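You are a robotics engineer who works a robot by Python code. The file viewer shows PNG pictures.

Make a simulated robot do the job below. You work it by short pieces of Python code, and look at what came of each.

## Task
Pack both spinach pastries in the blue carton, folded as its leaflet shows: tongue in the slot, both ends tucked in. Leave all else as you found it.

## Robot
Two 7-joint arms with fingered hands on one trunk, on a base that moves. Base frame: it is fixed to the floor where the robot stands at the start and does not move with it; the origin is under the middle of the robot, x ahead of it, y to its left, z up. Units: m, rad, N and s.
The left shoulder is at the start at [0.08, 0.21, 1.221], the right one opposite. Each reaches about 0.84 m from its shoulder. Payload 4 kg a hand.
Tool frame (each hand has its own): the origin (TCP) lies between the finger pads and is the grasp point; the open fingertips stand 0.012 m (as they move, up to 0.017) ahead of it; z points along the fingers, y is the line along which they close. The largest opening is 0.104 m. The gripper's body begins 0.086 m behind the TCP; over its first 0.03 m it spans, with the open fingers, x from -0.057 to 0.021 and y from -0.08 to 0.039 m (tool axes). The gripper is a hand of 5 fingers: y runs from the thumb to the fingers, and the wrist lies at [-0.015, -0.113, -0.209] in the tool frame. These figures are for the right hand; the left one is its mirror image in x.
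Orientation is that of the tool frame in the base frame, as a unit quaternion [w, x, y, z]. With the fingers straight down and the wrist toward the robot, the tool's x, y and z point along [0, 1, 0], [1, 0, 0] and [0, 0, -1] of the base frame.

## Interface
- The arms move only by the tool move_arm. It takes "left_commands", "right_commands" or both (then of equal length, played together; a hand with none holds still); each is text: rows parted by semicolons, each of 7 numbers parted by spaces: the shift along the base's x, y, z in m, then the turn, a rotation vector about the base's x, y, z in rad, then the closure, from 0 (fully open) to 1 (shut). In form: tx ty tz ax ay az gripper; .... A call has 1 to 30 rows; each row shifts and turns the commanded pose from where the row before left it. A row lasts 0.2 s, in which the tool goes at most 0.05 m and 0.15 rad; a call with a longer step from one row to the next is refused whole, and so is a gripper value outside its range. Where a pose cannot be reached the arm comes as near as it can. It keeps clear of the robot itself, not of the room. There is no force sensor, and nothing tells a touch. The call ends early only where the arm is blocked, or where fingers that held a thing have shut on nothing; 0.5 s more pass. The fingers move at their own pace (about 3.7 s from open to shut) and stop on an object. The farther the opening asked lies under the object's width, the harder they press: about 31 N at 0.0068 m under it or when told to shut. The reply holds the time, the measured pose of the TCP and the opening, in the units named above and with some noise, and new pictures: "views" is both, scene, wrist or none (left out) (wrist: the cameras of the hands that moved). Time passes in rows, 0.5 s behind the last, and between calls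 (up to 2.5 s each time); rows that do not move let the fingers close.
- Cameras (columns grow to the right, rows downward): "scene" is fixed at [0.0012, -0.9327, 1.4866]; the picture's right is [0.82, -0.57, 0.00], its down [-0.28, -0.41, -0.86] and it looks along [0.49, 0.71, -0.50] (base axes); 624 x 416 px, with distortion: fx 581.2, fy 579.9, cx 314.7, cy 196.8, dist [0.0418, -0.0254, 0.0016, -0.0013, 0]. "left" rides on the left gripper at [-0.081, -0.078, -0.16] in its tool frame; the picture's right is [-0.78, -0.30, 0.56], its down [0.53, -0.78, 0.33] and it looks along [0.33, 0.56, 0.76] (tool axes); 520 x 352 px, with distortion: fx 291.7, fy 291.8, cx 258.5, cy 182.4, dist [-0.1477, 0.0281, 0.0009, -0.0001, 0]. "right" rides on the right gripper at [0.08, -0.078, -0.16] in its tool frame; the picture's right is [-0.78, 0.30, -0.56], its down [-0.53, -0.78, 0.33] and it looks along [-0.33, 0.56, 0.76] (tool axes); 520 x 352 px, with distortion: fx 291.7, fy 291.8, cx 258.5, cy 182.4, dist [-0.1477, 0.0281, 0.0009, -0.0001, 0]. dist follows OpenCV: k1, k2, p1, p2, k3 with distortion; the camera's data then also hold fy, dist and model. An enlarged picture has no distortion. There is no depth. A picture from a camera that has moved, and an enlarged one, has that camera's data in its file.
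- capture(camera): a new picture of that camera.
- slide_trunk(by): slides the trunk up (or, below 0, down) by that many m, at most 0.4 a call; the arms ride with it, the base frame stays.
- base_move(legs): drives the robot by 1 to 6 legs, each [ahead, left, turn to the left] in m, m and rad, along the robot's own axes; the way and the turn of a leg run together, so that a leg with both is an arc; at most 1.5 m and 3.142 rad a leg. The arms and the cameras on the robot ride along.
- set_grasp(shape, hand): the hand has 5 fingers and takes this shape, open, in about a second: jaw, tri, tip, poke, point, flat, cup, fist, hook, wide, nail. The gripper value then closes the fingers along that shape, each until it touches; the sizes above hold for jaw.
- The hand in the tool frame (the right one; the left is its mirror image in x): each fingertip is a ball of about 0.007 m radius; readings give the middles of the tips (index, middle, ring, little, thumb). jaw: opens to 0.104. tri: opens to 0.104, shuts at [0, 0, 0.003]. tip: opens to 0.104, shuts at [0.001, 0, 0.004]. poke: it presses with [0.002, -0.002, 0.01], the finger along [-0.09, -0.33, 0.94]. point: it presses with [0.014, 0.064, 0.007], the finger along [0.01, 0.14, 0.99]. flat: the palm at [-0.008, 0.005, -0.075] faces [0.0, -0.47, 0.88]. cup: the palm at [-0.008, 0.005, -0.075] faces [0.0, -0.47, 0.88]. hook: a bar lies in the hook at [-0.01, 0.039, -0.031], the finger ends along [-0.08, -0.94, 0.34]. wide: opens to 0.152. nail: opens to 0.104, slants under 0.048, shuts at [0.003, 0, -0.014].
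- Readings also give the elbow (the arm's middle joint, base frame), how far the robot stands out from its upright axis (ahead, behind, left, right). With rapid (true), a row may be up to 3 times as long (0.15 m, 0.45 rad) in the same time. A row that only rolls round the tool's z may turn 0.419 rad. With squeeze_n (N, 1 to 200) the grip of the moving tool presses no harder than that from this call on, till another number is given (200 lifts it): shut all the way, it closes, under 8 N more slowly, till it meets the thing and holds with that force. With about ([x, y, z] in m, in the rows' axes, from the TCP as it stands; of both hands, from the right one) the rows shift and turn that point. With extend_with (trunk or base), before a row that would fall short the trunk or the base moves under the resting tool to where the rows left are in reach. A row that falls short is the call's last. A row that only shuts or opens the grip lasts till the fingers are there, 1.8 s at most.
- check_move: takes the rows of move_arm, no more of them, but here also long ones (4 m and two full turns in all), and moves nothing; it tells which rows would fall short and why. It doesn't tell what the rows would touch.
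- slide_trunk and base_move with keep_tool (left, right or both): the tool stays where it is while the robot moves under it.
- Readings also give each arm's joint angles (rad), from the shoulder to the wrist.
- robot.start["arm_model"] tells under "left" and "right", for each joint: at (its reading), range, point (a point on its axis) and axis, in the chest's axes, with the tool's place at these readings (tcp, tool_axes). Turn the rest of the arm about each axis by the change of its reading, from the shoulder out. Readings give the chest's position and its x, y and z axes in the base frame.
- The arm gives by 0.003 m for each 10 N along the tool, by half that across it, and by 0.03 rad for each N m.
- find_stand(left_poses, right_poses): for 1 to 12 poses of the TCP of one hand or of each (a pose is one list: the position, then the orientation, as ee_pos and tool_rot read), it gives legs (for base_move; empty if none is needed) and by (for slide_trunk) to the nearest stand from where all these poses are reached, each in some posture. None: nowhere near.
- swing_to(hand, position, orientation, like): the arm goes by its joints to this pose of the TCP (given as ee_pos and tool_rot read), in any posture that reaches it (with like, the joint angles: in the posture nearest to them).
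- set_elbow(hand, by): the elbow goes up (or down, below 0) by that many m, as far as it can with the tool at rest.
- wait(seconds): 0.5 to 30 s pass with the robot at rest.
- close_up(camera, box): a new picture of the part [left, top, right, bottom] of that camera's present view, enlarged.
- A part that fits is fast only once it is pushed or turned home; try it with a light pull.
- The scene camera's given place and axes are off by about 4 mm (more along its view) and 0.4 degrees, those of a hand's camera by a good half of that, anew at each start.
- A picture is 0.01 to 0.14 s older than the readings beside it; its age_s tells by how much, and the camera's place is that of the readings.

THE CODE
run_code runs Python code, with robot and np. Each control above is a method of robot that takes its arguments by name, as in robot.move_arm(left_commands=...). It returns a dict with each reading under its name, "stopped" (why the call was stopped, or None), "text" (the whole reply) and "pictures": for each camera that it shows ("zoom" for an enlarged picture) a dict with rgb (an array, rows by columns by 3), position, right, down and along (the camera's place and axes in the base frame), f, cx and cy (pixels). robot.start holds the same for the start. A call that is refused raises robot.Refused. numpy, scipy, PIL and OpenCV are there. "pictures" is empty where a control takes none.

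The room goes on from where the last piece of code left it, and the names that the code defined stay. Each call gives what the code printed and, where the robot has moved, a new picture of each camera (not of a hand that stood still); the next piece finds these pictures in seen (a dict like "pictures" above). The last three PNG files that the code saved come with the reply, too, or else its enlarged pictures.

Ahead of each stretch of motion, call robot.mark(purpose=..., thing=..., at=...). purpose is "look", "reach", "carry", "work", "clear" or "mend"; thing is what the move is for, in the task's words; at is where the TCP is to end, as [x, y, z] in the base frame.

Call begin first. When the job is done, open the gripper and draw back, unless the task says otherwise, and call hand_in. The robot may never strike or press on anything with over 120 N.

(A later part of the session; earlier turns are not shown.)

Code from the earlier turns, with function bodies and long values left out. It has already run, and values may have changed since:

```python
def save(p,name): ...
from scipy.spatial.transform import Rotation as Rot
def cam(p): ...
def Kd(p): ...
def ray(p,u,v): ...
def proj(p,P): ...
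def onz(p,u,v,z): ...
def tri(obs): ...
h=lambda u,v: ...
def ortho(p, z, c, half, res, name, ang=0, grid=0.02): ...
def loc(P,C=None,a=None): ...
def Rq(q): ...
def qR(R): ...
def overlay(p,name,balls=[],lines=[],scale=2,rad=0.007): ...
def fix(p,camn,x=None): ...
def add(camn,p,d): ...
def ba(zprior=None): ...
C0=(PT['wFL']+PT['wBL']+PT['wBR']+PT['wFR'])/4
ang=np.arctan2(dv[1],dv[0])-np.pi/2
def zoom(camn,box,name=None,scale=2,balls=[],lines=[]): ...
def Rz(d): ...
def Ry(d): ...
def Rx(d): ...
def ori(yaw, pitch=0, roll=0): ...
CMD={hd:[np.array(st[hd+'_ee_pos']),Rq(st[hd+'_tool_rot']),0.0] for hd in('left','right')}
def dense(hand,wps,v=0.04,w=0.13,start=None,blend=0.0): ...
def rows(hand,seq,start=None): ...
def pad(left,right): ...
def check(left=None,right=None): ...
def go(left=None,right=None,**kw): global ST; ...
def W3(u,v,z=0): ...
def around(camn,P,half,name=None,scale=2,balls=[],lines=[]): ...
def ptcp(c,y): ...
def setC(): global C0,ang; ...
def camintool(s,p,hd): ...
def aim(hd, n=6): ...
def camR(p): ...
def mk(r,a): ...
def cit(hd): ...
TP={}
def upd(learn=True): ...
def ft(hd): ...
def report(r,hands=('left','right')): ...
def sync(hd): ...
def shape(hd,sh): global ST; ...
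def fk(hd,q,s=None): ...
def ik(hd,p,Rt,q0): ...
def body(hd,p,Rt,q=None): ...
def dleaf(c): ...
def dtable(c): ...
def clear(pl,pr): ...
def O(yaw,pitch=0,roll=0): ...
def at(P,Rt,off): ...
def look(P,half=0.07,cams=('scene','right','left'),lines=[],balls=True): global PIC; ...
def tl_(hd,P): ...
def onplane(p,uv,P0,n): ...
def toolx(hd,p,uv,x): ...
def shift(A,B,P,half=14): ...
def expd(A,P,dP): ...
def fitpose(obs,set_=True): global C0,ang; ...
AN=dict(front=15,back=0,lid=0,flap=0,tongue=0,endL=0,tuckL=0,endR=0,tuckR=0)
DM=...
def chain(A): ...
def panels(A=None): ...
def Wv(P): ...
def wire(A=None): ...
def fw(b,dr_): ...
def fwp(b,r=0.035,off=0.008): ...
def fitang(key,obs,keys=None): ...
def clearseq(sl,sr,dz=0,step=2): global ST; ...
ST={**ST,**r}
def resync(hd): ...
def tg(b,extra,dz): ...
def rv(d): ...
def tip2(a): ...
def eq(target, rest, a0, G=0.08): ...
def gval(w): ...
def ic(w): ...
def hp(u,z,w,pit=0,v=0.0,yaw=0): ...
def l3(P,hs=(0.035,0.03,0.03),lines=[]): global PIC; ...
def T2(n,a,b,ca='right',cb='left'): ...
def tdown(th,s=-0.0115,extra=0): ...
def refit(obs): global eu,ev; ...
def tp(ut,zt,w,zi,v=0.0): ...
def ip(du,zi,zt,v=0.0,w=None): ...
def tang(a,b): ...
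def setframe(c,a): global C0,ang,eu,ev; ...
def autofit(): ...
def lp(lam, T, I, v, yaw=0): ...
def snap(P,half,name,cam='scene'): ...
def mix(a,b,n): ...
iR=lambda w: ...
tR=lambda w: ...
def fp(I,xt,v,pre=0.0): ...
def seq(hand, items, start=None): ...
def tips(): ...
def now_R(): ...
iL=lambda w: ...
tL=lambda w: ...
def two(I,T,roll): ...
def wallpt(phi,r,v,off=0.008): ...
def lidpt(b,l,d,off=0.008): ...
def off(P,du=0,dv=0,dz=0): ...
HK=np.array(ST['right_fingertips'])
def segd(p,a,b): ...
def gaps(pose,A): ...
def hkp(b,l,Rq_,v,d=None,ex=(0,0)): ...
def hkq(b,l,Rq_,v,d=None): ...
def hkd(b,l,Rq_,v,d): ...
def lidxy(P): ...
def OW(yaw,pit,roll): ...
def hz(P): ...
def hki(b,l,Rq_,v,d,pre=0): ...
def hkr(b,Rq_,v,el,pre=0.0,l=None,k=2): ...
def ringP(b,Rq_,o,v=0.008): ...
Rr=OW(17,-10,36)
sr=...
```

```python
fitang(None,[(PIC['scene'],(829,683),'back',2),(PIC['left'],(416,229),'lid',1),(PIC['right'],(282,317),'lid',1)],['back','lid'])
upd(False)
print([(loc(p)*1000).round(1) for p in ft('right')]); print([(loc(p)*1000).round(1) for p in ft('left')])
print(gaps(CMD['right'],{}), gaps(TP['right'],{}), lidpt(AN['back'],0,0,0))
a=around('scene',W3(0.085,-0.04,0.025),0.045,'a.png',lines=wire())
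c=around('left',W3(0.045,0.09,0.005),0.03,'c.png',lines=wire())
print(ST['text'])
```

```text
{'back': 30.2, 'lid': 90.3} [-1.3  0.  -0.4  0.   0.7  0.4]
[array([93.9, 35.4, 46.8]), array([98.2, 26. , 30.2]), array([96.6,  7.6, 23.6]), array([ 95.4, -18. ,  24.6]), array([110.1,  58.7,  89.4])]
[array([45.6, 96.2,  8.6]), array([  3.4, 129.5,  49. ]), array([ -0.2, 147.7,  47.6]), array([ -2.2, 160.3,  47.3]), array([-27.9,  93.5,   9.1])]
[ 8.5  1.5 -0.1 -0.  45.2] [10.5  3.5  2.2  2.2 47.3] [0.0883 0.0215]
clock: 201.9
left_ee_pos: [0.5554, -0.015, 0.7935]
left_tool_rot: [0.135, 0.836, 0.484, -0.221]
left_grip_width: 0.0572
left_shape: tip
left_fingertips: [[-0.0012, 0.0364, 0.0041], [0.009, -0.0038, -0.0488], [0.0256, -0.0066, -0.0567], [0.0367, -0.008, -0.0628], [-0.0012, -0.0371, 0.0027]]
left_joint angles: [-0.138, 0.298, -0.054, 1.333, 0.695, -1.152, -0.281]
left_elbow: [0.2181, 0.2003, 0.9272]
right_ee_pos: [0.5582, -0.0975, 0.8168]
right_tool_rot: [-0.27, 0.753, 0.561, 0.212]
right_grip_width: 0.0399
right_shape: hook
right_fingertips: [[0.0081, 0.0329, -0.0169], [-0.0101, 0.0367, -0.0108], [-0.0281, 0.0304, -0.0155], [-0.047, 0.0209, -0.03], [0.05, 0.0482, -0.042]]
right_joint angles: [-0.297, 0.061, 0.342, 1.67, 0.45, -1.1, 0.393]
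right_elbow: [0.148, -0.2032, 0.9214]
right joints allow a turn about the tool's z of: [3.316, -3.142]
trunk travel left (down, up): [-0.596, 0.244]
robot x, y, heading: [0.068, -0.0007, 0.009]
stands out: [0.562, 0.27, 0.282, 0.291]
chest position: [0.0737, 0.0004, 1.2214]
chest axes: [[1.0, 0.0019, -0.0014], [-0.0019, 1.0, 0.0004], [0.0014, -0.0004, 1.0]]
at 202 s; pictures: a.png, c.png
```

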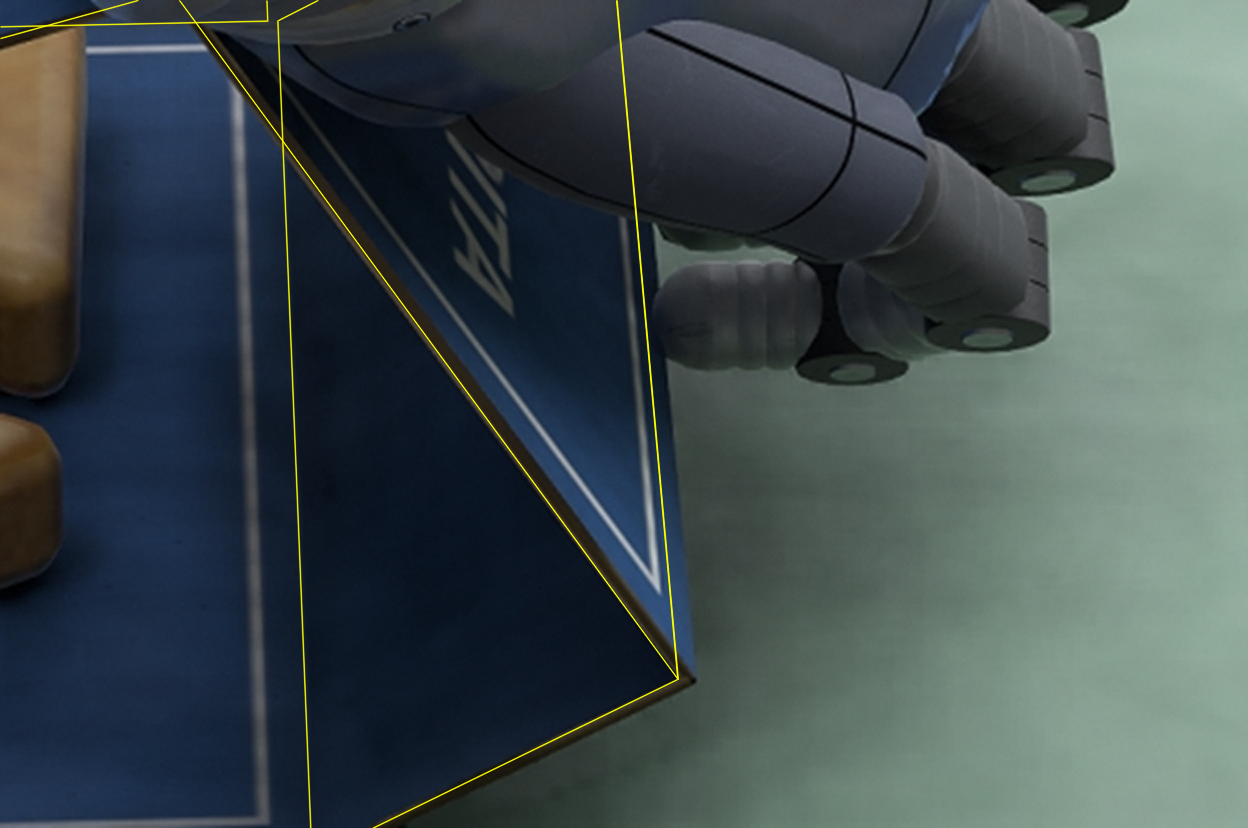

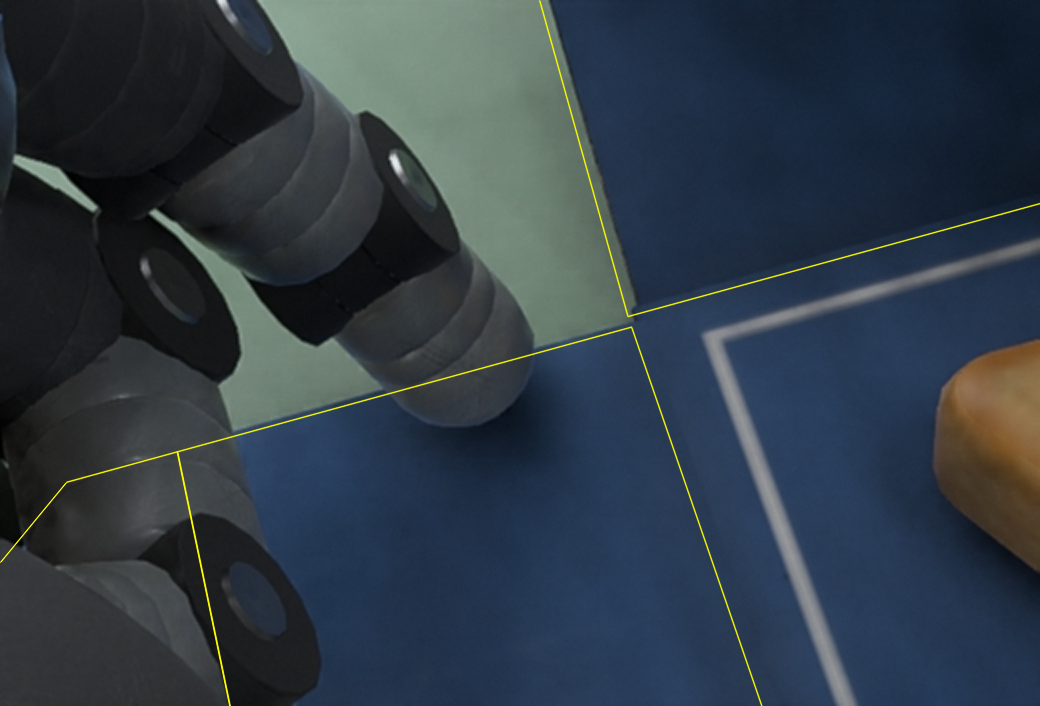

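```python
print((loc(CMD['right'][0]+CMD['right'][1].apply(HK[2]))*1000).round(1))
def fing(P): return np.array([loc(P[0]+P[1].apply(f))*1000 for f in HK]).round(1)
for y,p_,r in[(18.7,-10,36),(17,-10,20),(17,-10,10),(17,-10,0),(10,-10,0),(17,-20,10),(17,-20,0)]:
    P=ringP(30.2,OW(y,p_,r),(7.6,2.1)); print(y,p_,r,fing(P)[:4].tolist())
    clearseq(None,[P,P,P],step=5)
    print('   body',[(np.round(loc(c)*1000).astype(int).tolist(),int(r_*1000)) for c,r_ in body('right',P[0],P[1])])
print('left',[(np.round(loc(c)*1000).astype(int).tolist(),int(r_*1000)) for c,r_ in body('left',*TP['left'])])
```

```text
[96.2  9.3 22.7]
18.7 -10 36 [[93.2, 37.6, 46.4], [96.2, 27.6, 27.4], [95.9, 8.0, 23.6], [95.7, -16.5, 24.6]]
 0 | [-0.1  0.3 -0.1  1.3  0.7 -1.1 -0.3] e0.000 leaf 0.047 tab 0.040 | [-0.3  0.1  0.3  1.7  0.5 -1.1  0.4] e0.000 leaf 0.209 tab 0.055 | btw 0.104 0 0
 2 | [-0.1  0.3 -0.1  1.3  0.7 -1.1 -0.3] e0.000 leaf 0.047 tab 0.040 | [-0.3  0.1  0.3  1.7  0.5 -1.1  0.4] e0.000 leaf 0.209 tab 0.055 | btw 0.104 0 0
   body [([19, -29, 233], 33), ([19, -64, 220], 20), ([25, -151, 192], 50), ([18, -121, 217], 50), ([42, -91, 154], 45), ([60, -62, 123], 30), ([81, -33, 117], 20), ([85, -57, 91], 20), ([103, -11, 102], 16), ([107, -28, 88], 16), ([104, -46, 69], 15), ([48, -29, 108], 18)]
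17 -10 20 [[91.1, 42.4, 37.5], [95.7, 27.9, 22.1], [95.9, 8.0, 23.6], [95.8, -15.3, 31.0]]
 0 | [-0.1  0.3 -0.1  1.3  0.7 -1.1 -0.3] e0.000 leaf 0.047 tab 0.040 | [-0.4  0.1  0.3  1.7  0.1 -1.2  0.5] e0.000 leaf 0.189 tab 0.068 | btw 0.051 0 0
 2 | [-0.1  0.3 -0.1  1.3  0.7 -1.1 -0.3] e0.000 leaf 0.047 tab 0.040 | [-0.4  0.1  0.3  1.7  0.1 -1.2  0.5] e0.000 leaf 0.189 tab 0.068 | btw 0.051 0 0
   body [([1, 25, 228], 33), ([2, -12, 225], 20), ([11, -103, 221], 50), ([3, -67, 237], 50), ([32, -55, 171], 45), ([52, -34, 134], 30), ([73, -8, 123], 20), ([80, -38, 105], 20), ([96, 11, 105], 16), ([101, -10, 96], 16), ([100, -32, 82], 15), ([41, -7, 111], 18)]
17 -10 10 [[89.5, 44.0, 31.4], [95.3, 27.4, 18.9], [95.9, 8.0, 23.6], [96.0, -13.8, 34.7]]
 0 | [-0.1  0.3 -0.1  1.3  0.7 -1.1 -0.3] e0.000 leaf 0.047 tab 0.040 | [-0.4  0.2  0.2  1.6 -0.1 -1.3  0.6] e0.000 leaf 0.176 tab 0.074 | btw 0.022 0 0
 2 | [-0.1  0.3 -0.1  1.3  0.7 -1.1 -0.3] e0.000 leaf 0.047 tab 0.040 | [-0.4  0.2  0.2  1.6 -0.1 -1.3  0.6] e0.000 leaf 0.176 tab 0.074 | btw 0.022 0 0
   body [([-10, 55, 218], 33), ([-8, 18, 220], 20), ([3, -72, 232], 50), ([-7, -35, 241], 50), ([26, -32, 176], 45), ([47, -17, 137], 30), ([69, 8, 123], 20), ([76, -24, 111], 20), ([92, 24, 103], 16), ([98, 3, 98], 16), ([98, -22, 87], 15), ([37, 6, 109], 18)]
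17 -10 0 [[88.2, 44.6, 25.0], [95.1, 26.4, 15.7], [95.9, 8.0, 23.6], [95.9, -11.7, 38.1]]
 0 | [-0.1  0.3 -0.1  1.3  0.7 -1.1 -0.3] e0.000 leaf 0.047 tab 0.040 | [-0.4  0.3  0.1  1.6 -0.2 -1.4  0.6] e0.000 leaf 0.162 tab 0.078 | btw -0.004 0 0
 2 | [-0.1  0.3 -0.1  1.3  0.7 -1.1 -0.3] e0.000 leaf 0.047 tab 0.040 | [-0.4  0.3  0.1  1.6 -0.2 -1.4  0.6] e0.000 leaf 0.162 tab 0.078 | btw -0.004 0 0
   body [([-21, 82, 202], 33), ([-18, 46, 211], 20), ([-5, -40, 238], 50), ([-17, -2, 240], 50), ([19, -9, 177], 45), ([42, 0, 137], 30), ([63, 23, 120], 20), ([73, -10, 114], 20), ([87, 37, 99], 16), ([94, 15, 98], 16), ([95, -11, 91], 15), ([33, 18, 106], 18)]
10 -10 0 [[92.7, 45.3, 24.3], [97.3, 26.2, 15.3], [95.9, 8.0, 23.6], [93.6, -11.2, 38.5]]
 0 | [-0.1  0.3 -0.1  1.3  0.7 -1.1 -0.3] e0.000 leaf 0.047 tab 0.040 | [-0.5  0.3  0.1  1.5 -0.3 -1.4  0.7] e0.000 leaf 0.160 tab 0.078 | btw 0.002 0 0
 2 | [-0.1  0.3 -0.1  1.3  0.7 -1.1 -0.3] e0.000 leaf 0.047 tab 0.040 | [-0.5  0.3  0.1  1.5 -0.3 -1.4  0.7] e0.000 leaf 0.160 tab 0.078 | btw 0.002 0 0
   body [([-11, 100, 201], 33), ([-12, 63, 210], 20), ([-10, -23, 239], 50), ([-17, 16, 240], 50), ([17, 4, 177], 45), ([41, 9, 138], 30), ([66, 29, 120], 20), ([71, -5, 114], 20), ([91, 39, 98], 16), ([95, 17, 98], 16), ([93, -9, 92], 15), ([34, 27, 105], 18)]
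17 -20 10 [[91.0, 44.0, 32.4], [94.5, 27.4, 19.0], [95.9, 8.0, 23.6], [97.9, -13.8, 34.5]]
 0 | [-0.1  0.3 -0.1  1.3  0.7 -1.1 -0.3] e0.000 leaf 0.047 tab 0.040 | [-0.3  0.3  0.2  1.6  0.  -1.5  0.5] e0.000 leaf 0.177 tab 0.073 | btw 0.056 0 0
 2 | [-0.1  0.3 -0.1  1.3  0.7 -1.1 -0.3] e0.000 leaf 0.047 tab 0.040 | [-0.3  0.3  0.2  1.6  0.  -1.5  0.5] e0.000 leaf 0.177 tab 0.073 | btw 0.056 0 0
   body [([25, 55, 233], 33), ([28, 18, 235], 20), ([41, -72, 245], 50), ([33, -35, 256], 50), ([53, -32, 186], 45), ([68, -17, 144], 30), ([86, 8, 126], 20), ([92, -24, 113], 20), ([106, 24, 102], 16), ([111, 3, 96], 16), ([109, -22, 86], 15), ([53, 6, 118], 18)]
17 -20 0 [[88.6, 44.6, 26.4], [93.8, 26.4, 16.0], [95.9, 8.0, 23.6], [98.4, -11.7, 37.9]]
 0 | [-0.1  0.3 -0.1  1.3  0.7 -1.1 -0.3] e0.000 leaf 0.047 tab 0.040 | [-0.4  0.4  0.2  1.5 -0.1 -1.5  0.5] e0.000 leaf 0.163 tab 0.077 | btw 0.030 0 0
 2 | [-0.1  0.3 -0.1  1.3  0.7 -1.1 -0.3] e0.000 leaf 0.047 tab 0.040 | [-0.4  0.4  0.2  1.5 -0.1 -1.5  0.5] e0.000 leaf 0.163 tab 0.077 | btw 0.030 0 0
   body [([12, 82, 220], 33), ([16, 46, 228], 20), ([33, -40, 253], 50), ([22, -2, 257], 50), ([46, -9, 188], 45), ([62, 0, 145], 30), ([81, 23, 125], 20), ([89, -10, 116], 20), ([100, 37, 99], 16), ([107, 15, 97], 16), ([107, -11, 91], 15), ([48, 18, 115], 18)]
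left [([-79, 105, 201], 33), ([-90, 139, 191], 20), ([-112, 227, 174], 50), ([-110, 192, 194], 50), ([-67, 183, 136], 45), ([-35, 167, 106], 30), ([-4, 149, 102], 20), ([-5, 177, 80], 20), ([26, 138, 90], 16), ([26, 158, 79], 16), ([20, 176, 61], 15), ([-31, 136, 86], 18)]
at 202 s; pictures: none, as the robot has not moved
```

```python
print('rot err L (u,v,z)',Rot.from_euler('z',-ang).apply((TP['left'][1]*CMD['left'][1].inv()).as_rotvec()).round(3), 'R',Rot.from_euler('z',-ang).apply((TP['right'][1]*CMD['right'][1].inv()).as_rotvec()).round(3))
print([j['range'] for j in robot.start['arm_model']['right']['joints']] if 'joints' in robot.start['arm_model']['right'] else robot.start['arm_model']['right'])
def turn(P,c,Rd): return (c+Rd.apply(P[0]-c),Rd*P[1],P[2])
FL=np.array(ST['left_fingertips']); P=CMD['left']; th=P[0]+P[1].apply(FL[4])
P2=off(turn(P,th,rv(-2.5)),du=-0.001,dz=-0.0015)
print([ (loc(X[0]+X[1].apply(FL[k]))*1000).round(1) for X in(P,P2) for k in(0,4)])
robot.mark(purpose='work',thing='blue carton (hold it down)',at=[float(x) for x in P2[0]])
r=go(left=seq('left',[([P2],0.003,0.025,0)])); tips(); print(ST['left_fingertips'][0],ST['left_fingertips'][4])
print('rot err L (u,v,z)',Rot.from_euler('z',-ang).apply((TP['left'][1]*CMD['left'][1].inv()).as_rotvec()).round(3))
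c=around('left',W3(0.045,0.09,0.005),0.03,'c.png',lines=wire())
a=around('scene',W3(0.05,-0.04,0.025),0.06,'a.png',lines=wire())
```

```text
rot err L (u,v,z) [ 0.002 -0.009 -0.002] R [0.    0.005 0.002]
{'at': [0.30735, 0.21799, 0.32236, 2.35881, 0.33196, -2.00608, -0.41347], 'range': [[-1.8675, 1.8675], [-1.15192, 2.16421], [-2.56563, 2.56563], [0.03491, 2.56563], [-2.86234, 2.86234], [-2.00713, 2.00713], [-3.00197, 3.00197]], 'point': [[0.0777, -0.2095, 0.0703], [0.0778, -0.2095, 0.0003], [0.0965, -0.2154, -0.0875], [0.1244, -0.2176, -0.2966], [0.1495, -0.2434, -0.2053], [0.2325, -0.3176, -0.0344], [0.2748, -0.3176, -0.0902]], 'axis': [[0.0018, -0.0004, -1.0], [-0.3025, -0.9532, -0.0002], [0.2079, -0.0658, -0.9759], [-0.5817, -0.8105, -0.0693], [0.4072, -0.3639, 0.8377], [-0.3205, -0.9158, -0.242], [0.6037, -0.0006, -0.7972]], 'slides': [False, False, False, False, False, False, False], 'tcp': [0.3465, -0.3027, -0.2434], 'tool_axes': [[0.0003, 1.0, -0.0006], [1.0, -0.0003, 0.0024], [0.0024, -0.0006, -1.0]]}
[array([44.2, 95. ,  1.5]), array([-29.2,  92.2,   2.7]), array([43.1, 95. , -3.2]), array([-30.2,  92.2,   1.2])]
left pos [ 0.5545 -0.0138  0.7928] err mm [ 1.9 -1.3  9. ] rot [-0.014 -0.021  0.002] w 0.0592 q [-0.14  0.32 -0.06  1.32  0.68 -1.17 -0.25]
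R [array([92., 36., 48.]), array([108.1,  59.3,  90.7])] L [array([45.8, 95. ,  6.5]), array([-29.2,  90.5,   9.8])]
[-0.0011, 0.0366, 0.0042] [-0.0027, -0.0386, 0.003]
rot err L (u,v,z) [-0.    -0.025  0.002]
at 203 s; pictures: scene, c.png, a.png
```

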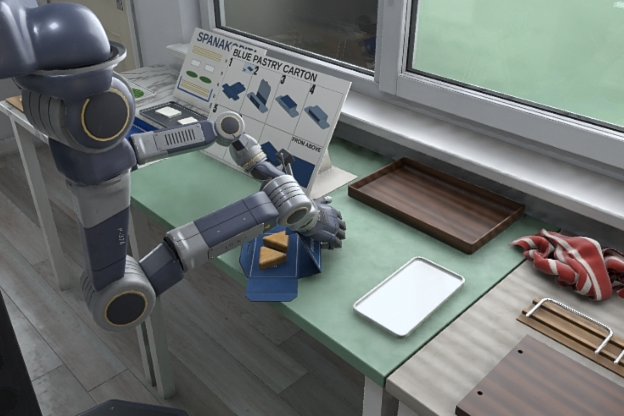

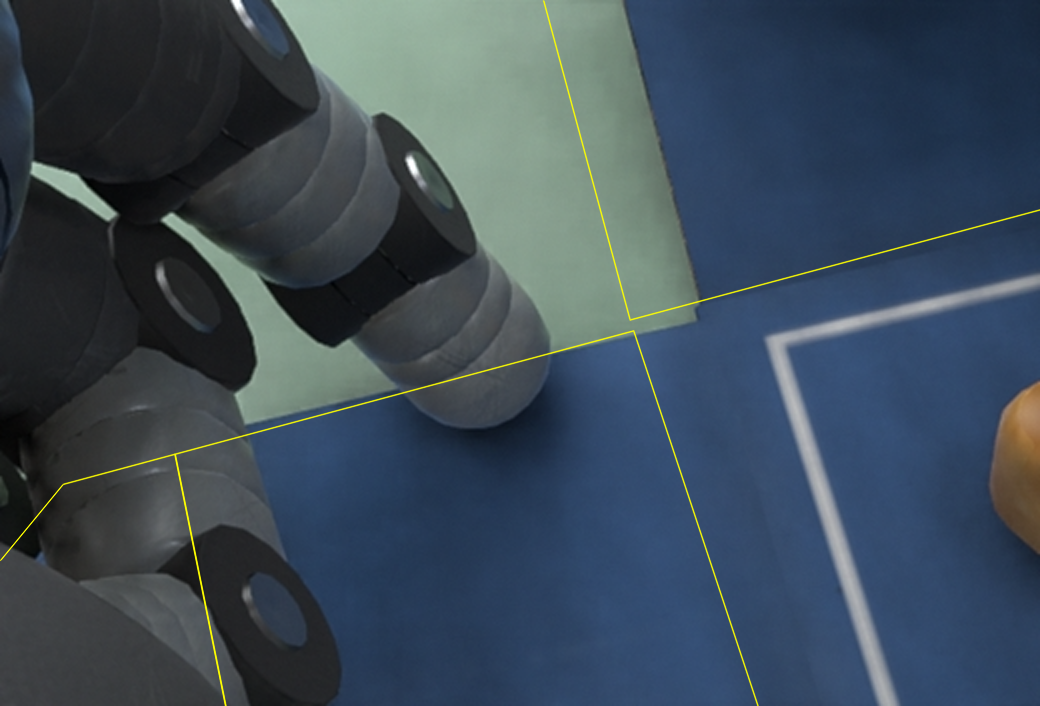

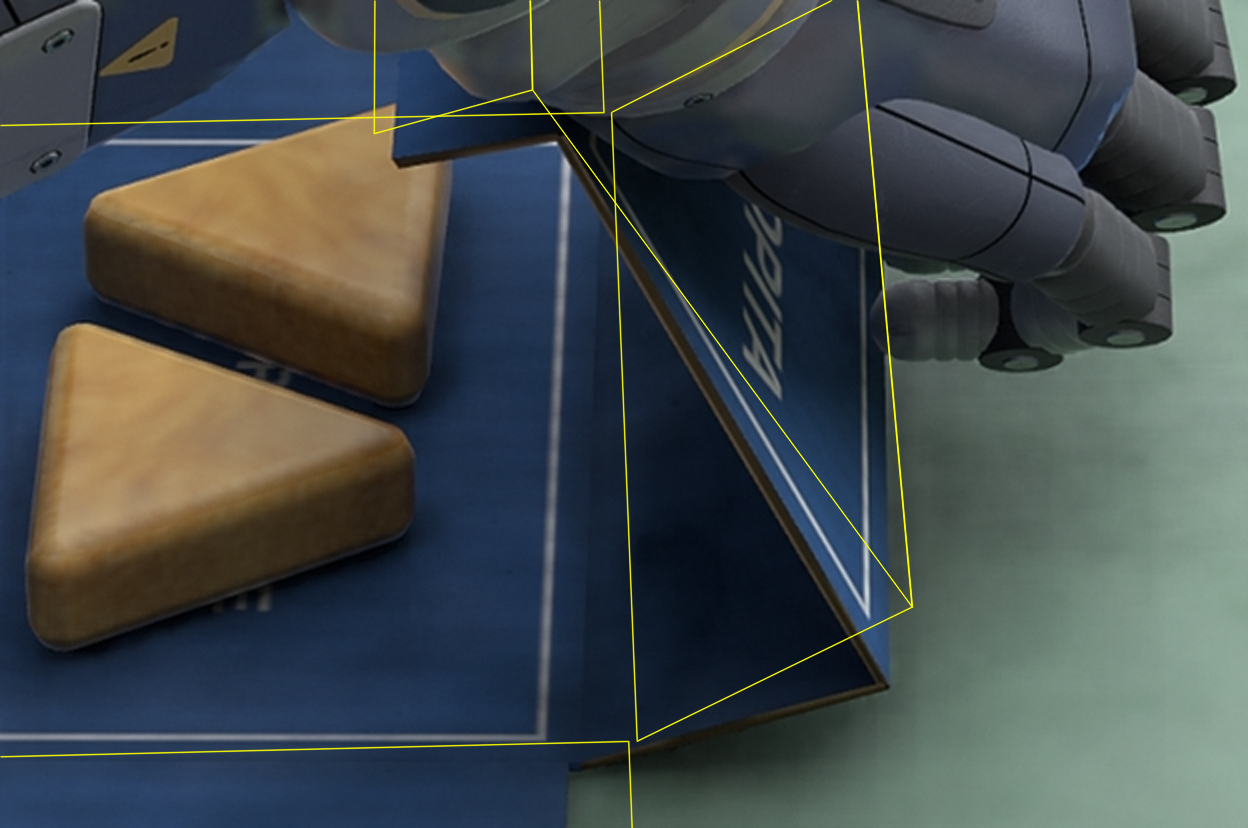

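```python
setframe(W3(-0.005,-0.001),ang-np.radians(3)); autofit()
AN['back']=17; AN['lid']=100
l3(W3(0.04,0,0.04),(0.09,0.1,0.1),lines=wire())
print([(loc(p)*1000).round(1) for p in ft('right')]); print([(loc(p)*1000).round(1) for p in ft('left')]); print(ST['right_fingertips'])
```

```text
moved (u,v) mm [-5. -1.] turn -3.0
[ 0.4906 -0.0885  0.7825] -35.26
score 32.91775609503656
moved (u,v) mm [-0.1 -1.8] turn 0.63
[ 0.4895 -0.0899  0.7825] -34.63
[array([95.5, 42.8, 48. ]), array([100.2,  33.6,  31.4]), array([99.5, 15. , 24.9]), array([ 99.7, -10.5,  27.3]), array([110.6,  66.7,  90.7])]
[array([46.9, 99.9,  6.5]), array([  4.4, 130.5,  46.8]), array([ -0.2, 148.1,  47.5]), array([ -2.2, 162.5,  45.6]), array([-27.9,  92.2,   9.8])]
[[0.0081, 0.0329, -0.0169], [-0.0101, 0.0367, -0.0108], [-0.0281, 0.0304, -0.0155], [-0.0461, 0.021, -0.0311], [0.05, 0.0482, -0.042]]
at 203 s; pictures: a.png, b.png, c.png
```

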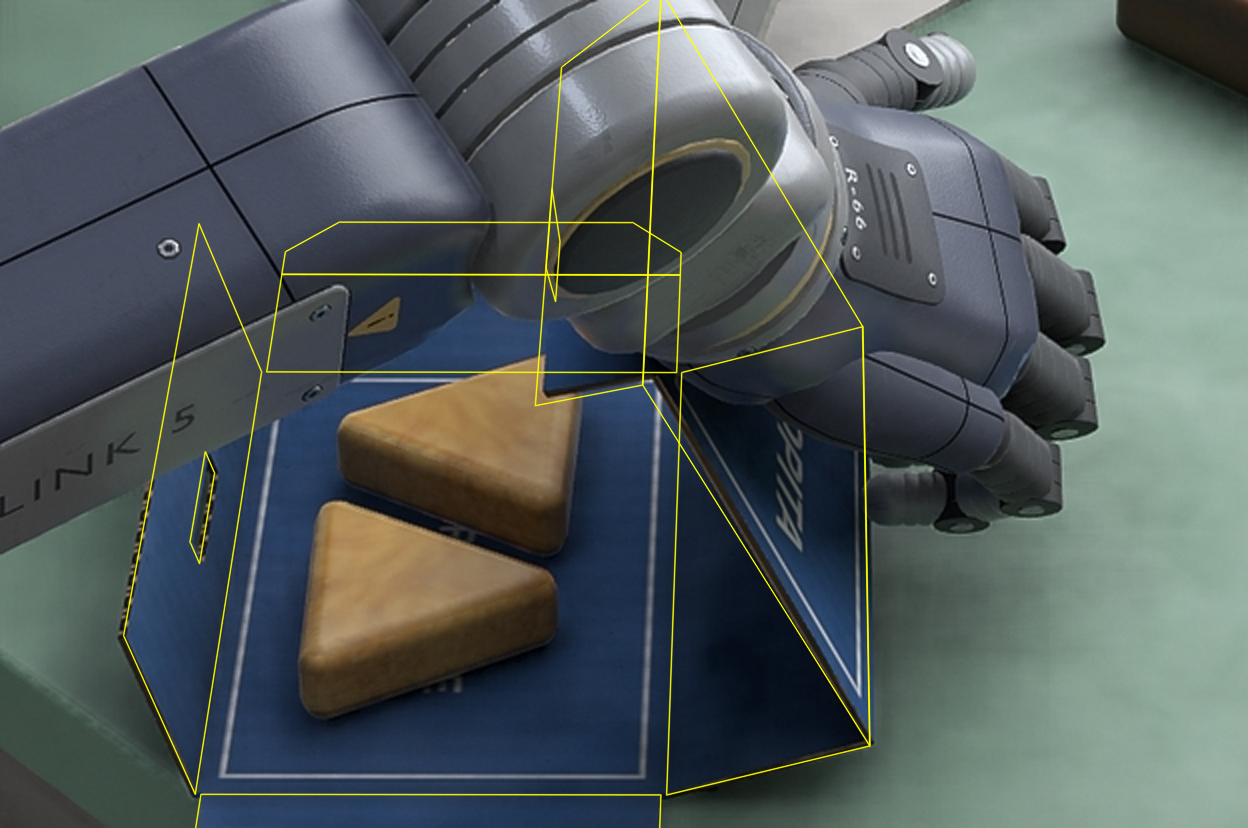

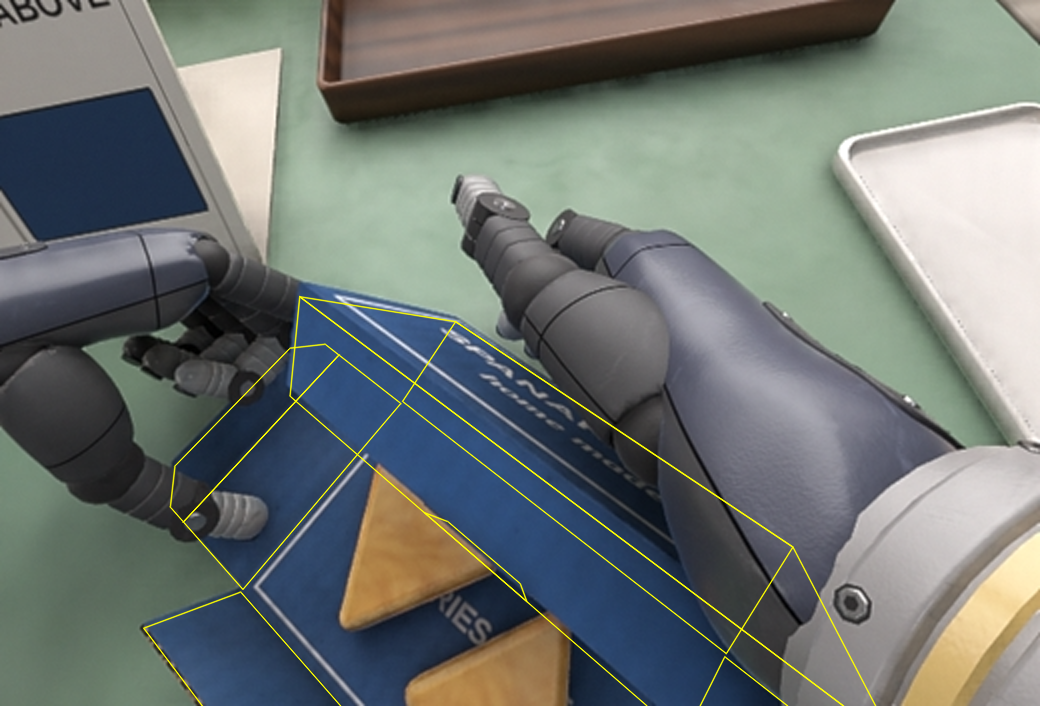

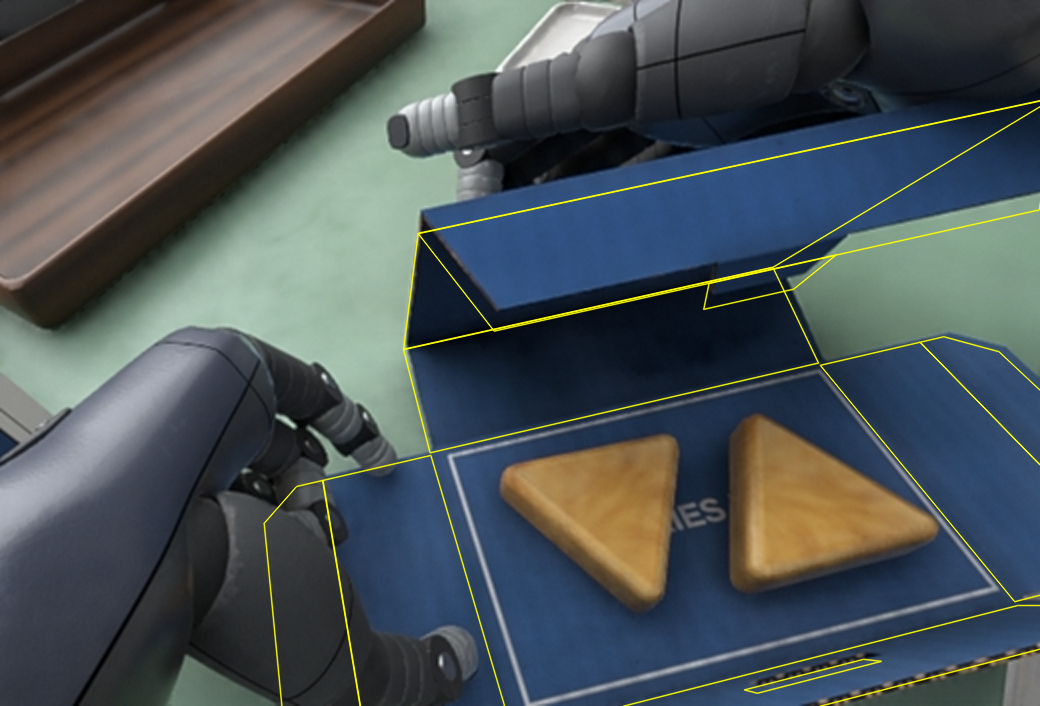

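```python
fitang(None,[(PIC['scene'],(870,744),'back',2),(PIC['left'],(422,211),'lid',1),(PIC['right'],(301,282),'lid',1),(PIC['scene'],(655,373),'lid',2)],['back','lid'])
HK0=HK.copy()
HK=CMD['right'][1].inv().apply(ft('right')-CMD['right'][0]); print(HK)
FL=np.array(ST['left_fingertips']); P=CMD['left']; th=ft('left')[4]
PL=off(turn(P,th,Rot.from_euler('z',-5.5,degrees=True)),du=-0.0105,dv=0.001)
sl=seq('left',[([off(P,dz=0.016)],0.008,0.1,0),([off(PL,dz=0.016)],0.007,0.06,0),([PL],0.005,0.1,1)])
Rr=OW(17,-12,33)
def rp(u,z,v=0.045,R_=None): R_=R_ or Rr; return (at(W3(u*1e-3,v,z*1e-3),R_,HK[2]),R_,0.0)
print(fing(rp(99.5,8)))
sr=seq('right',[([rp(104,25,0.03),rp(105,24,0.045)],0.006,0.05,2),([rp(105,9),rp(100,8)],0.004,0.05,0)])
print(len(sl),len(sr)); clearseq(sl,sr,step=3); check(sl,sr)
clearseq([PL]*3,[rp(80,30),rp(66,37),rp(54,38)],step=1)
```

```text
{'back': 18.9, 'lid': 96.0} [-0.6 -0.8 -1.8  0.7  0.3  0.4  0.4 -0.2]
[[ 0.0081  0.0327 -0.0186]
 [-0.0101  0.0365 -0.0125]
 [-0.0281  0.0302 -0.0172]
 [-0.0461  0.0209 -0.0329]
 [ 0.05    0.0481 -0.0437]]
[[ 97.7  74.   29.7]
 [101.5  63.7  13.5]
 [ 99.5  45.    8. ]
 [ 98.2  19.7  11.7]
 [115.   99.1  70.9]]
9 14
 0 | [-0.1  0.3 -0.1  1.3  0.7 -1.2 -0.2] e0.000 leaf 0.049 tab 0.045 | [-0.3  0.1  0.3  1.7  0.4 -1.1  0.4] e0.000 leaf 0.203 tab 0.055 | btw 0.090 0 0
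 3 | [-0.1  0.3 -0.1  1.3  0.7 -1.3 -0.3] e0.000 leaf 0.056 tab 0.053 | [-0.3  0.1  0.3  1.6  0.3 -1.1  0.6] e0.000 leaf 0.188 tab 0.057 | btw 0.085 0 0
 6 | [-0.1  0.3 -0.1  1.3  0.7 -1.2 -0.3] e0.000 leaf 0.051 tab 0.041 | [-0.4  0.2  0.3  1.6  0.3 -1.1  0.6] e0.000 leaf 0.177 tab 0.056 | btw 0.081 0 0
 9 | [-0.1  0.3 -0.1  1.3  0.7 -1.2 -0.3] e0.000 leaf 0.049 tab 0.037 | [-0.4  0.1  0.3  1.6  0.3 -1.1  0.6] e0.000 leaf 0.175 tab 0.049 | btw 0.080 0 0
12 | [-0.1  0.3 -0.1  1.3  0.7 -1.2 -0.3] e0.000 leaf 0.049 tab 0.037 | [-0.4  0.1  0.3  1.6  0.3 -1.   0.6] e0.000 leaf 0.172 tab 0.040 | btw 0.077 0 0
13 | [-0.1  0.3 -0.1  1.3  0.7 -1.2 -0.3] e0.000 leaf 0.049 tab 0.037 | [-0.4  0.1  0.3  1.6  0.3 -1.   0.6] e0.000 leaf 0.172 tab 0.040 | btw 0.074 0 0
14 rows: every row is in reach
left fingertips at the last pose, as now bent (base frame): [[0.572, -0.032, 0.779], [0.559, 0.019, 0.82], [0.566, 0.035, 0.82], [0.574, 0.047, 0.819], [0.51, 0.01, 0.784]]
right fingertips at the last pose, as now bent (base frame): [[0.612, -0.085, 0.811], [0.61, -0.096, 0.795], [0.598, -0.11, 0.79], [0.582, -0.13, 0.793], [0.64, -0.074, 0.853]]
 0 | [-0.1  0.3 -0.1  1.3  0.7 -1.2 -0.3] e0.000 leaf 0.049 tab 0.037 | [-0.4  0.1  0.3  1.7  0.3 -1.1  0.7] e0.000 leaf 0.176 tab 0.062 | btw 0.065 0 0
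 1 | [-0.1  0.3 -0.1  1.3  0.7 -1.2 -0.3] e0.000 leaf 0.049 tab 0.037 | [-0.4  0.1  0.3  1.7  0.2 -1.1  0.7] e0.000 leaf 0.178 tab 0.069 | btw 0.059 0 0
 2 | [-0.1  0.3 -0.1  1.3  0.7 -1.2 -0.3] e0.000 leaf 0.049 tab 0.037 | [-0.4  0.   0.2  1.8  0.2 -1.1  0.7] e0.000 leaf 0.178 tab 0.070 | btw 0.053 0 0
at 203 s; pictures: scene
```

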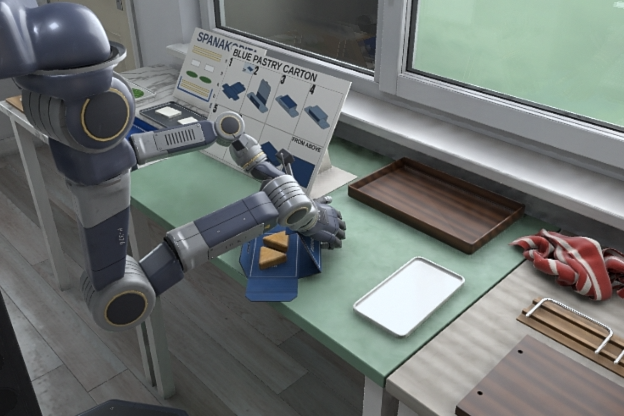

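```python
robot.mark(purpose='mend',thing='blue carton (hold it down, fingers under the back wall)',at=[float(x) for x in rp(100,8)[0]])
sr=[tuple(CMD['right'])]*6+seq('right',[([rp(104.5,22,0.038),rp(105,10),rp(100,8)],0.005,0.05,0)])
r=go(left=sl,right=sr); tips(); autofit()
print([(loc(p)*1000).round(1) for p in ft('right')])
a=around('scene',W3(0.06,-0.02,0.025),0.06,'a.png',lines=wire())
c=around('left',W3(0.045,0.07,0.03),0.07,'c.png',lines=wire())
```

```text
STOPPED clock: 204.9
left_ee_pos: [0.5468, -0.0097, 0.7938]
left_tool_rot: [0.115, 0.855, 0.449, -0.232]
left_grip_width: 0.0644
left_shape: tip
left_fingertips: [[0.0002, 0.038, 0.0039], [0.009, -0.0037, -0.0472], [0.0251, -0.0068, -0.0547], [0.0377, -0.0073, -0.0623], [0.0, -0.041, 0.0025]]
left_joint angles: [-0.117, 0.325, -0.059, 1.316, 0.721, -1.244, -0.351]
left_elbow: [0.2284, 0.2002, 0.9297]
right_ee_pos: [0.5622, -0.0958, 0.8165]
right_tool_rot: [-0.266, 0.758, 0.557, 0.209]
right_grip_width: 0.0397
right_shape: hook
right_fingertips: [[0.0081, 0.0329, -0.0169], [-0.0101, 0.0367, -0.0108], [-0.0281, 0.0304, -0.0155], [-0.0461, 0.021, -0.0311], [0.05, 0.0482, -0.042]]
right_joint angles: [-0.305, 0.066, 0.333, 1.67, 0.421, -1.093, 0.426]
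right_elbow: [0.1489, -0.2029, 0.9184]
left joints allow a turn about the tool's z of: [1.396, -2.618]
right joints allow a turn about the tool's z of: [3.142, -3.142]
trunk travel left (down, up): [-0.596, 0.244]
robot x, y, heading: [0.068, -0.0007, 0.009]
stands out: [0.564, 0.27, 0.281, 0.291]
chest position: [0.0741, 0.0003, 1.221]
chest axes: [[1.0, 0.0018, -0.0019], [-0.0018, 1.0, 0.0002], [0.0019, -0.0002, 1.0]]
stopped in row 7 (left hand): the held thing left the tool; the commanded pose is now the measured one
left pos [ 0.546  -0.0085  0.7949] err mm [ 3.1  0.3 11.1] rot [-0.016 -0.024  0.004] w 0.0644 q [-0.12  0.32 -0.06  1.32  0.72 -1.24 -0.35]
right pos [ 0.563  -0.0965  0.8158] err mm [-16.3 -26.8  16.5] rot [ 0.025 -0.035  0.05 ] w 0.0397 q [-0.3   0.07  0.33  1.67  0.42 -1.09  0.43]
R [array([99.1, 44.9, 45.7]), array([114.5,  69.1,  88.1])] L [array([38.2, 97.3,  8.4]), array([-40.7,  97.9,  10.8])]
score 33.30828178194057
moved (u,v) mm [-0.7  0.1] turn -0.44
[ 0.4889 -0.0894  0.7825] -35.07
[array([99.4, 45.6, 45.7]), array([104.1,  36.2,  29.2]), array([103.2,  17.7,  22.8]), array([103.2,  -7.8,  25.4]), array([114.7,  69.9,  88.1])]
at 205 s; pictures: scene, right, left, d.png, a.png, c.png
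```

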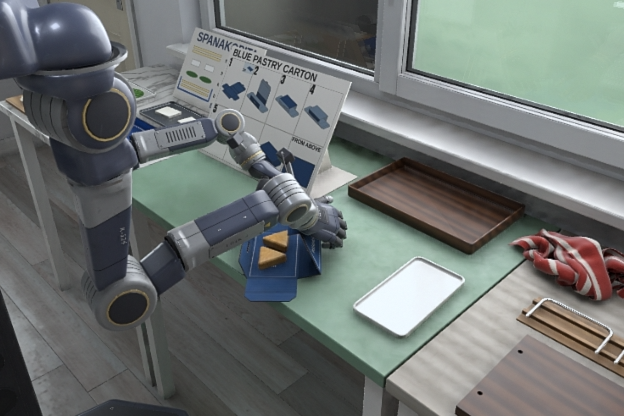

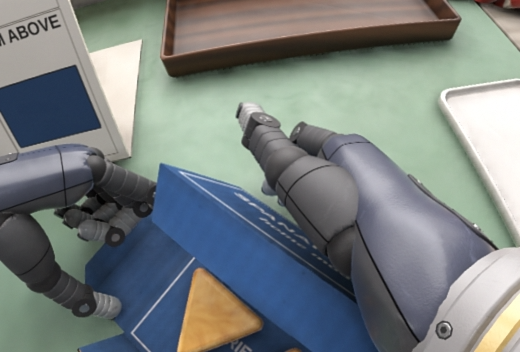

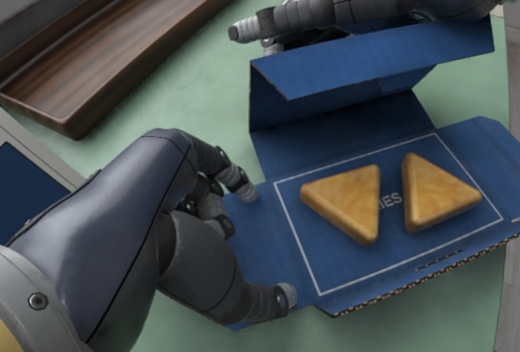

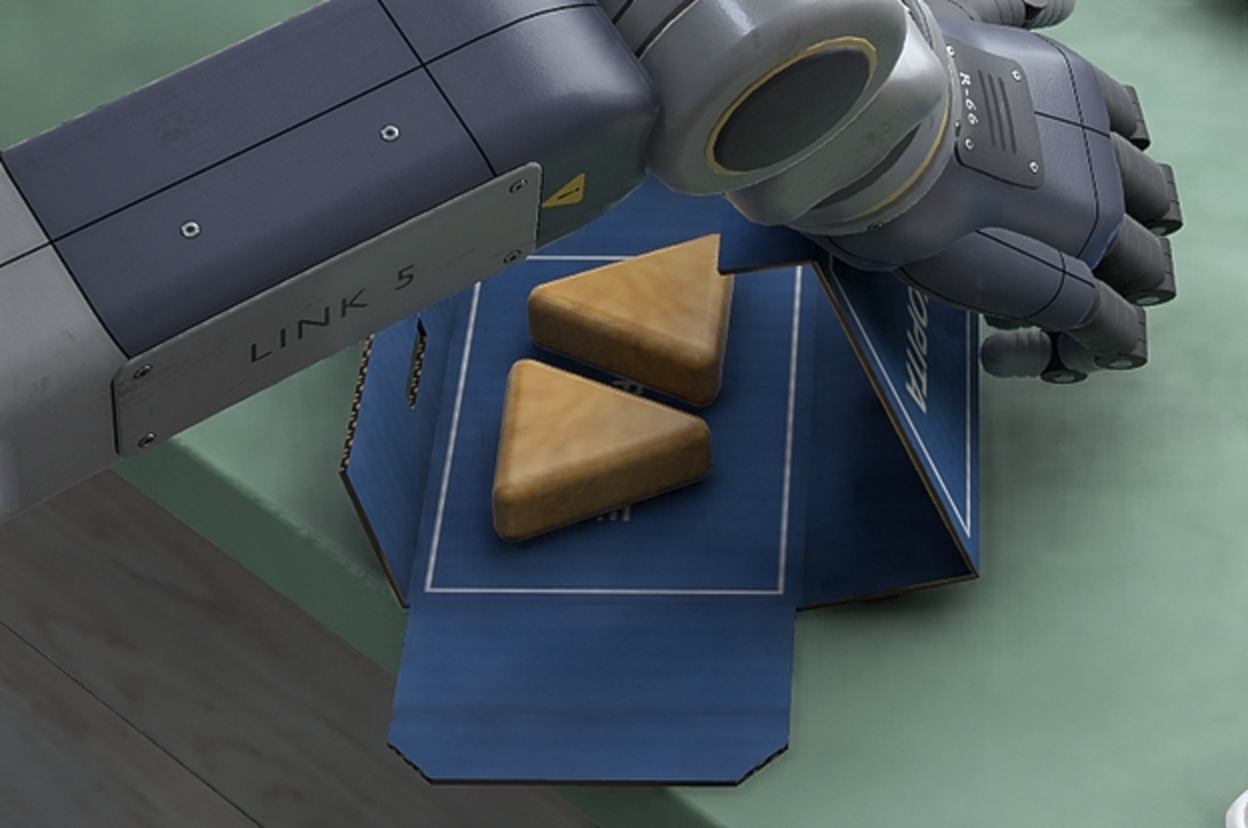

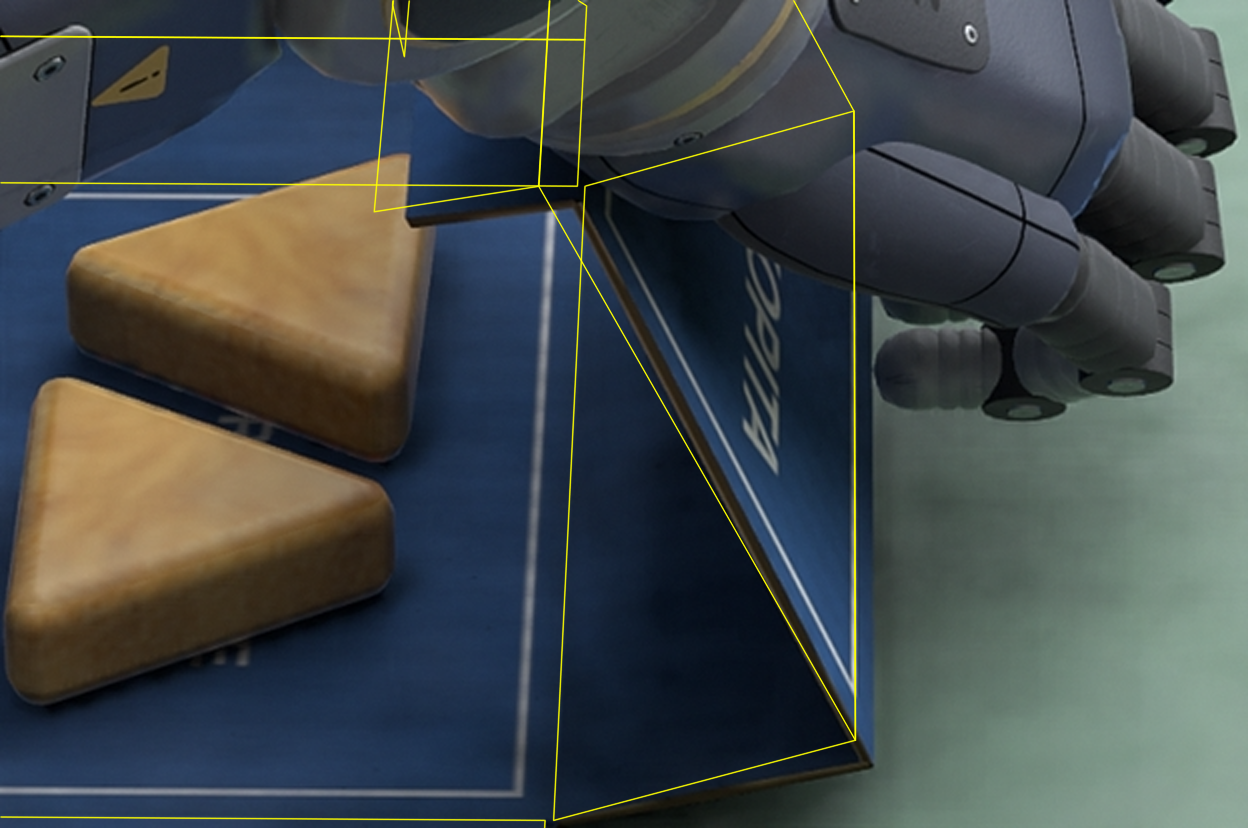

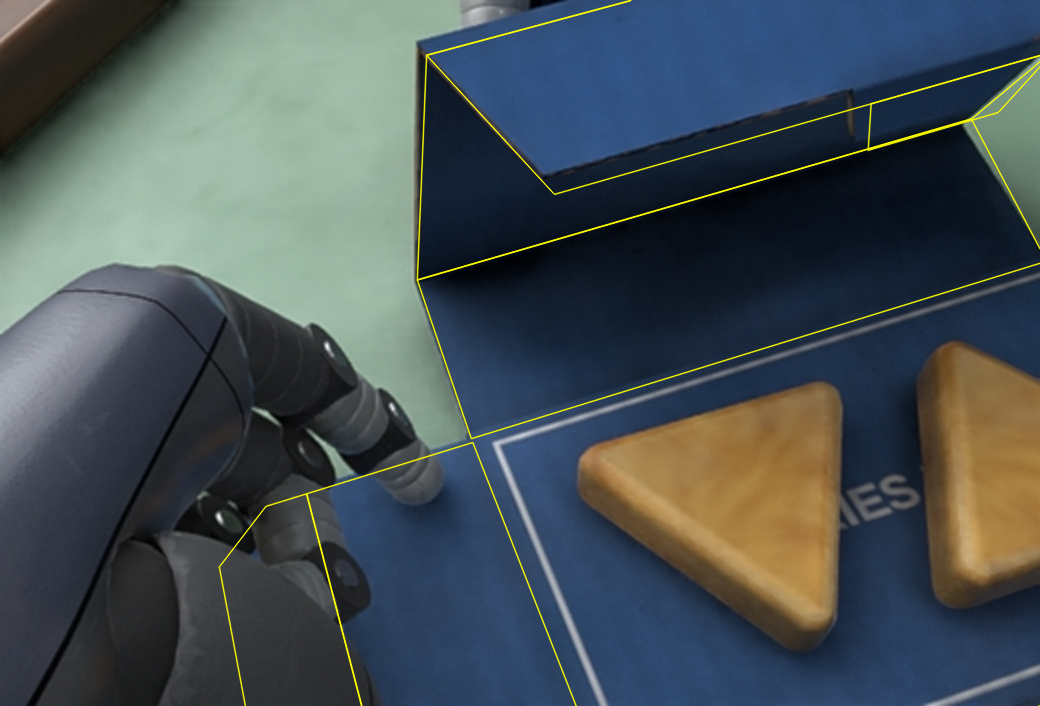

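```python
resync('left'); resync('right')
FL=np.array(ST['left_fingertips']); P=CMD['left']; print([ (loc(P[0]+P[1].apply(FL[k]))*1000).round(1) for k in(0,4)])
print(fing(CMD['right']))
P1=off(P,du=-0.001,dv=-0.003); PL=off(turn(P1,P1[0],rv(-1.6)),du=-0.002,dz=-0.0105)
sl=seq('left',[([P1],0.004,0.1,0),([PL],0.004,0.1,0)])
Rr=OW(17,-12,33)
sr=seq('right',[([rp(105.5,20,0.038),rp(106,9.5),rp(101,7.5)],0.005,0.05,0)])
robot.mark(purpose='mend',thing='blue carton (hold it down, fingers under the back wall)',at=[float(x) for x in rp(101,7.5)[0]])
r=go(left=sl,right=sr); tips(); autofit()
print([(loc(p)*1000).round(1) for p in ft('right')])
a=around('scene',W3(0.06,-0.02,0.025),0.06,'a.png',lines=wire())
c=around('left',W3(0.045,0.07,0.03),0.07,'c.png',lines=wire())
```

```text
sync left [ 2.6 -0.3  9.9] [ 0.002 -0.006  0.004]
sync right [-18.  -25.8  18.2] [-0.011 -0.015 -0.011]
[array([38.2, 96.8,  7.3]), array([-40.8,  96.9,   9.7])]
[[ 97.9  44.5  48.8]
 [102.5  35.1  32.2]
 [101.7  16.6  25.9]
 [101.9  -8.9  28.5]
 [113.1  68.8  91.1]]
left pos [ 0.545  -0.0098  0.7939] err mm [ 3.6  0.  10.7] rot [-0.016 -0.021  0.005] w 0.0644 q [-0.12  0.33 -0.06  1.31  0.72 -1.24 -0.34]
right pos [ 0.5807 -0.0716  0.7998] err mm [ 1.  -1.1  1. ] rot [-0.017 -0.    -0.003] w 0.0397 q [-0.37  0.13  0.28  1.57  0.26 -1.04  0.6 ]
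R [array([100.1,  74.7,  29.1]), array([117.1, 100.3,  70.1])] L [array([38.9, 96.1,  7.8]), array([-39.1,  95.5,   9.9])]
score 32.62531847895665
moved (u,v) mm [-0.2 -0.3] turn -0.32
[ 0.4885 -0.0896  0.7825] -35.39
[array([99.9, 75.7, 29.1]), array([103.9,  65.1,  13.1]), array([102. ,  46.3,   7.8]), array([100.6,  21.1,  11.8]), array([116.7, 101.3,  70.1])]
at 207 s; pictures: scene, right, d.png, a.png, c.png
```

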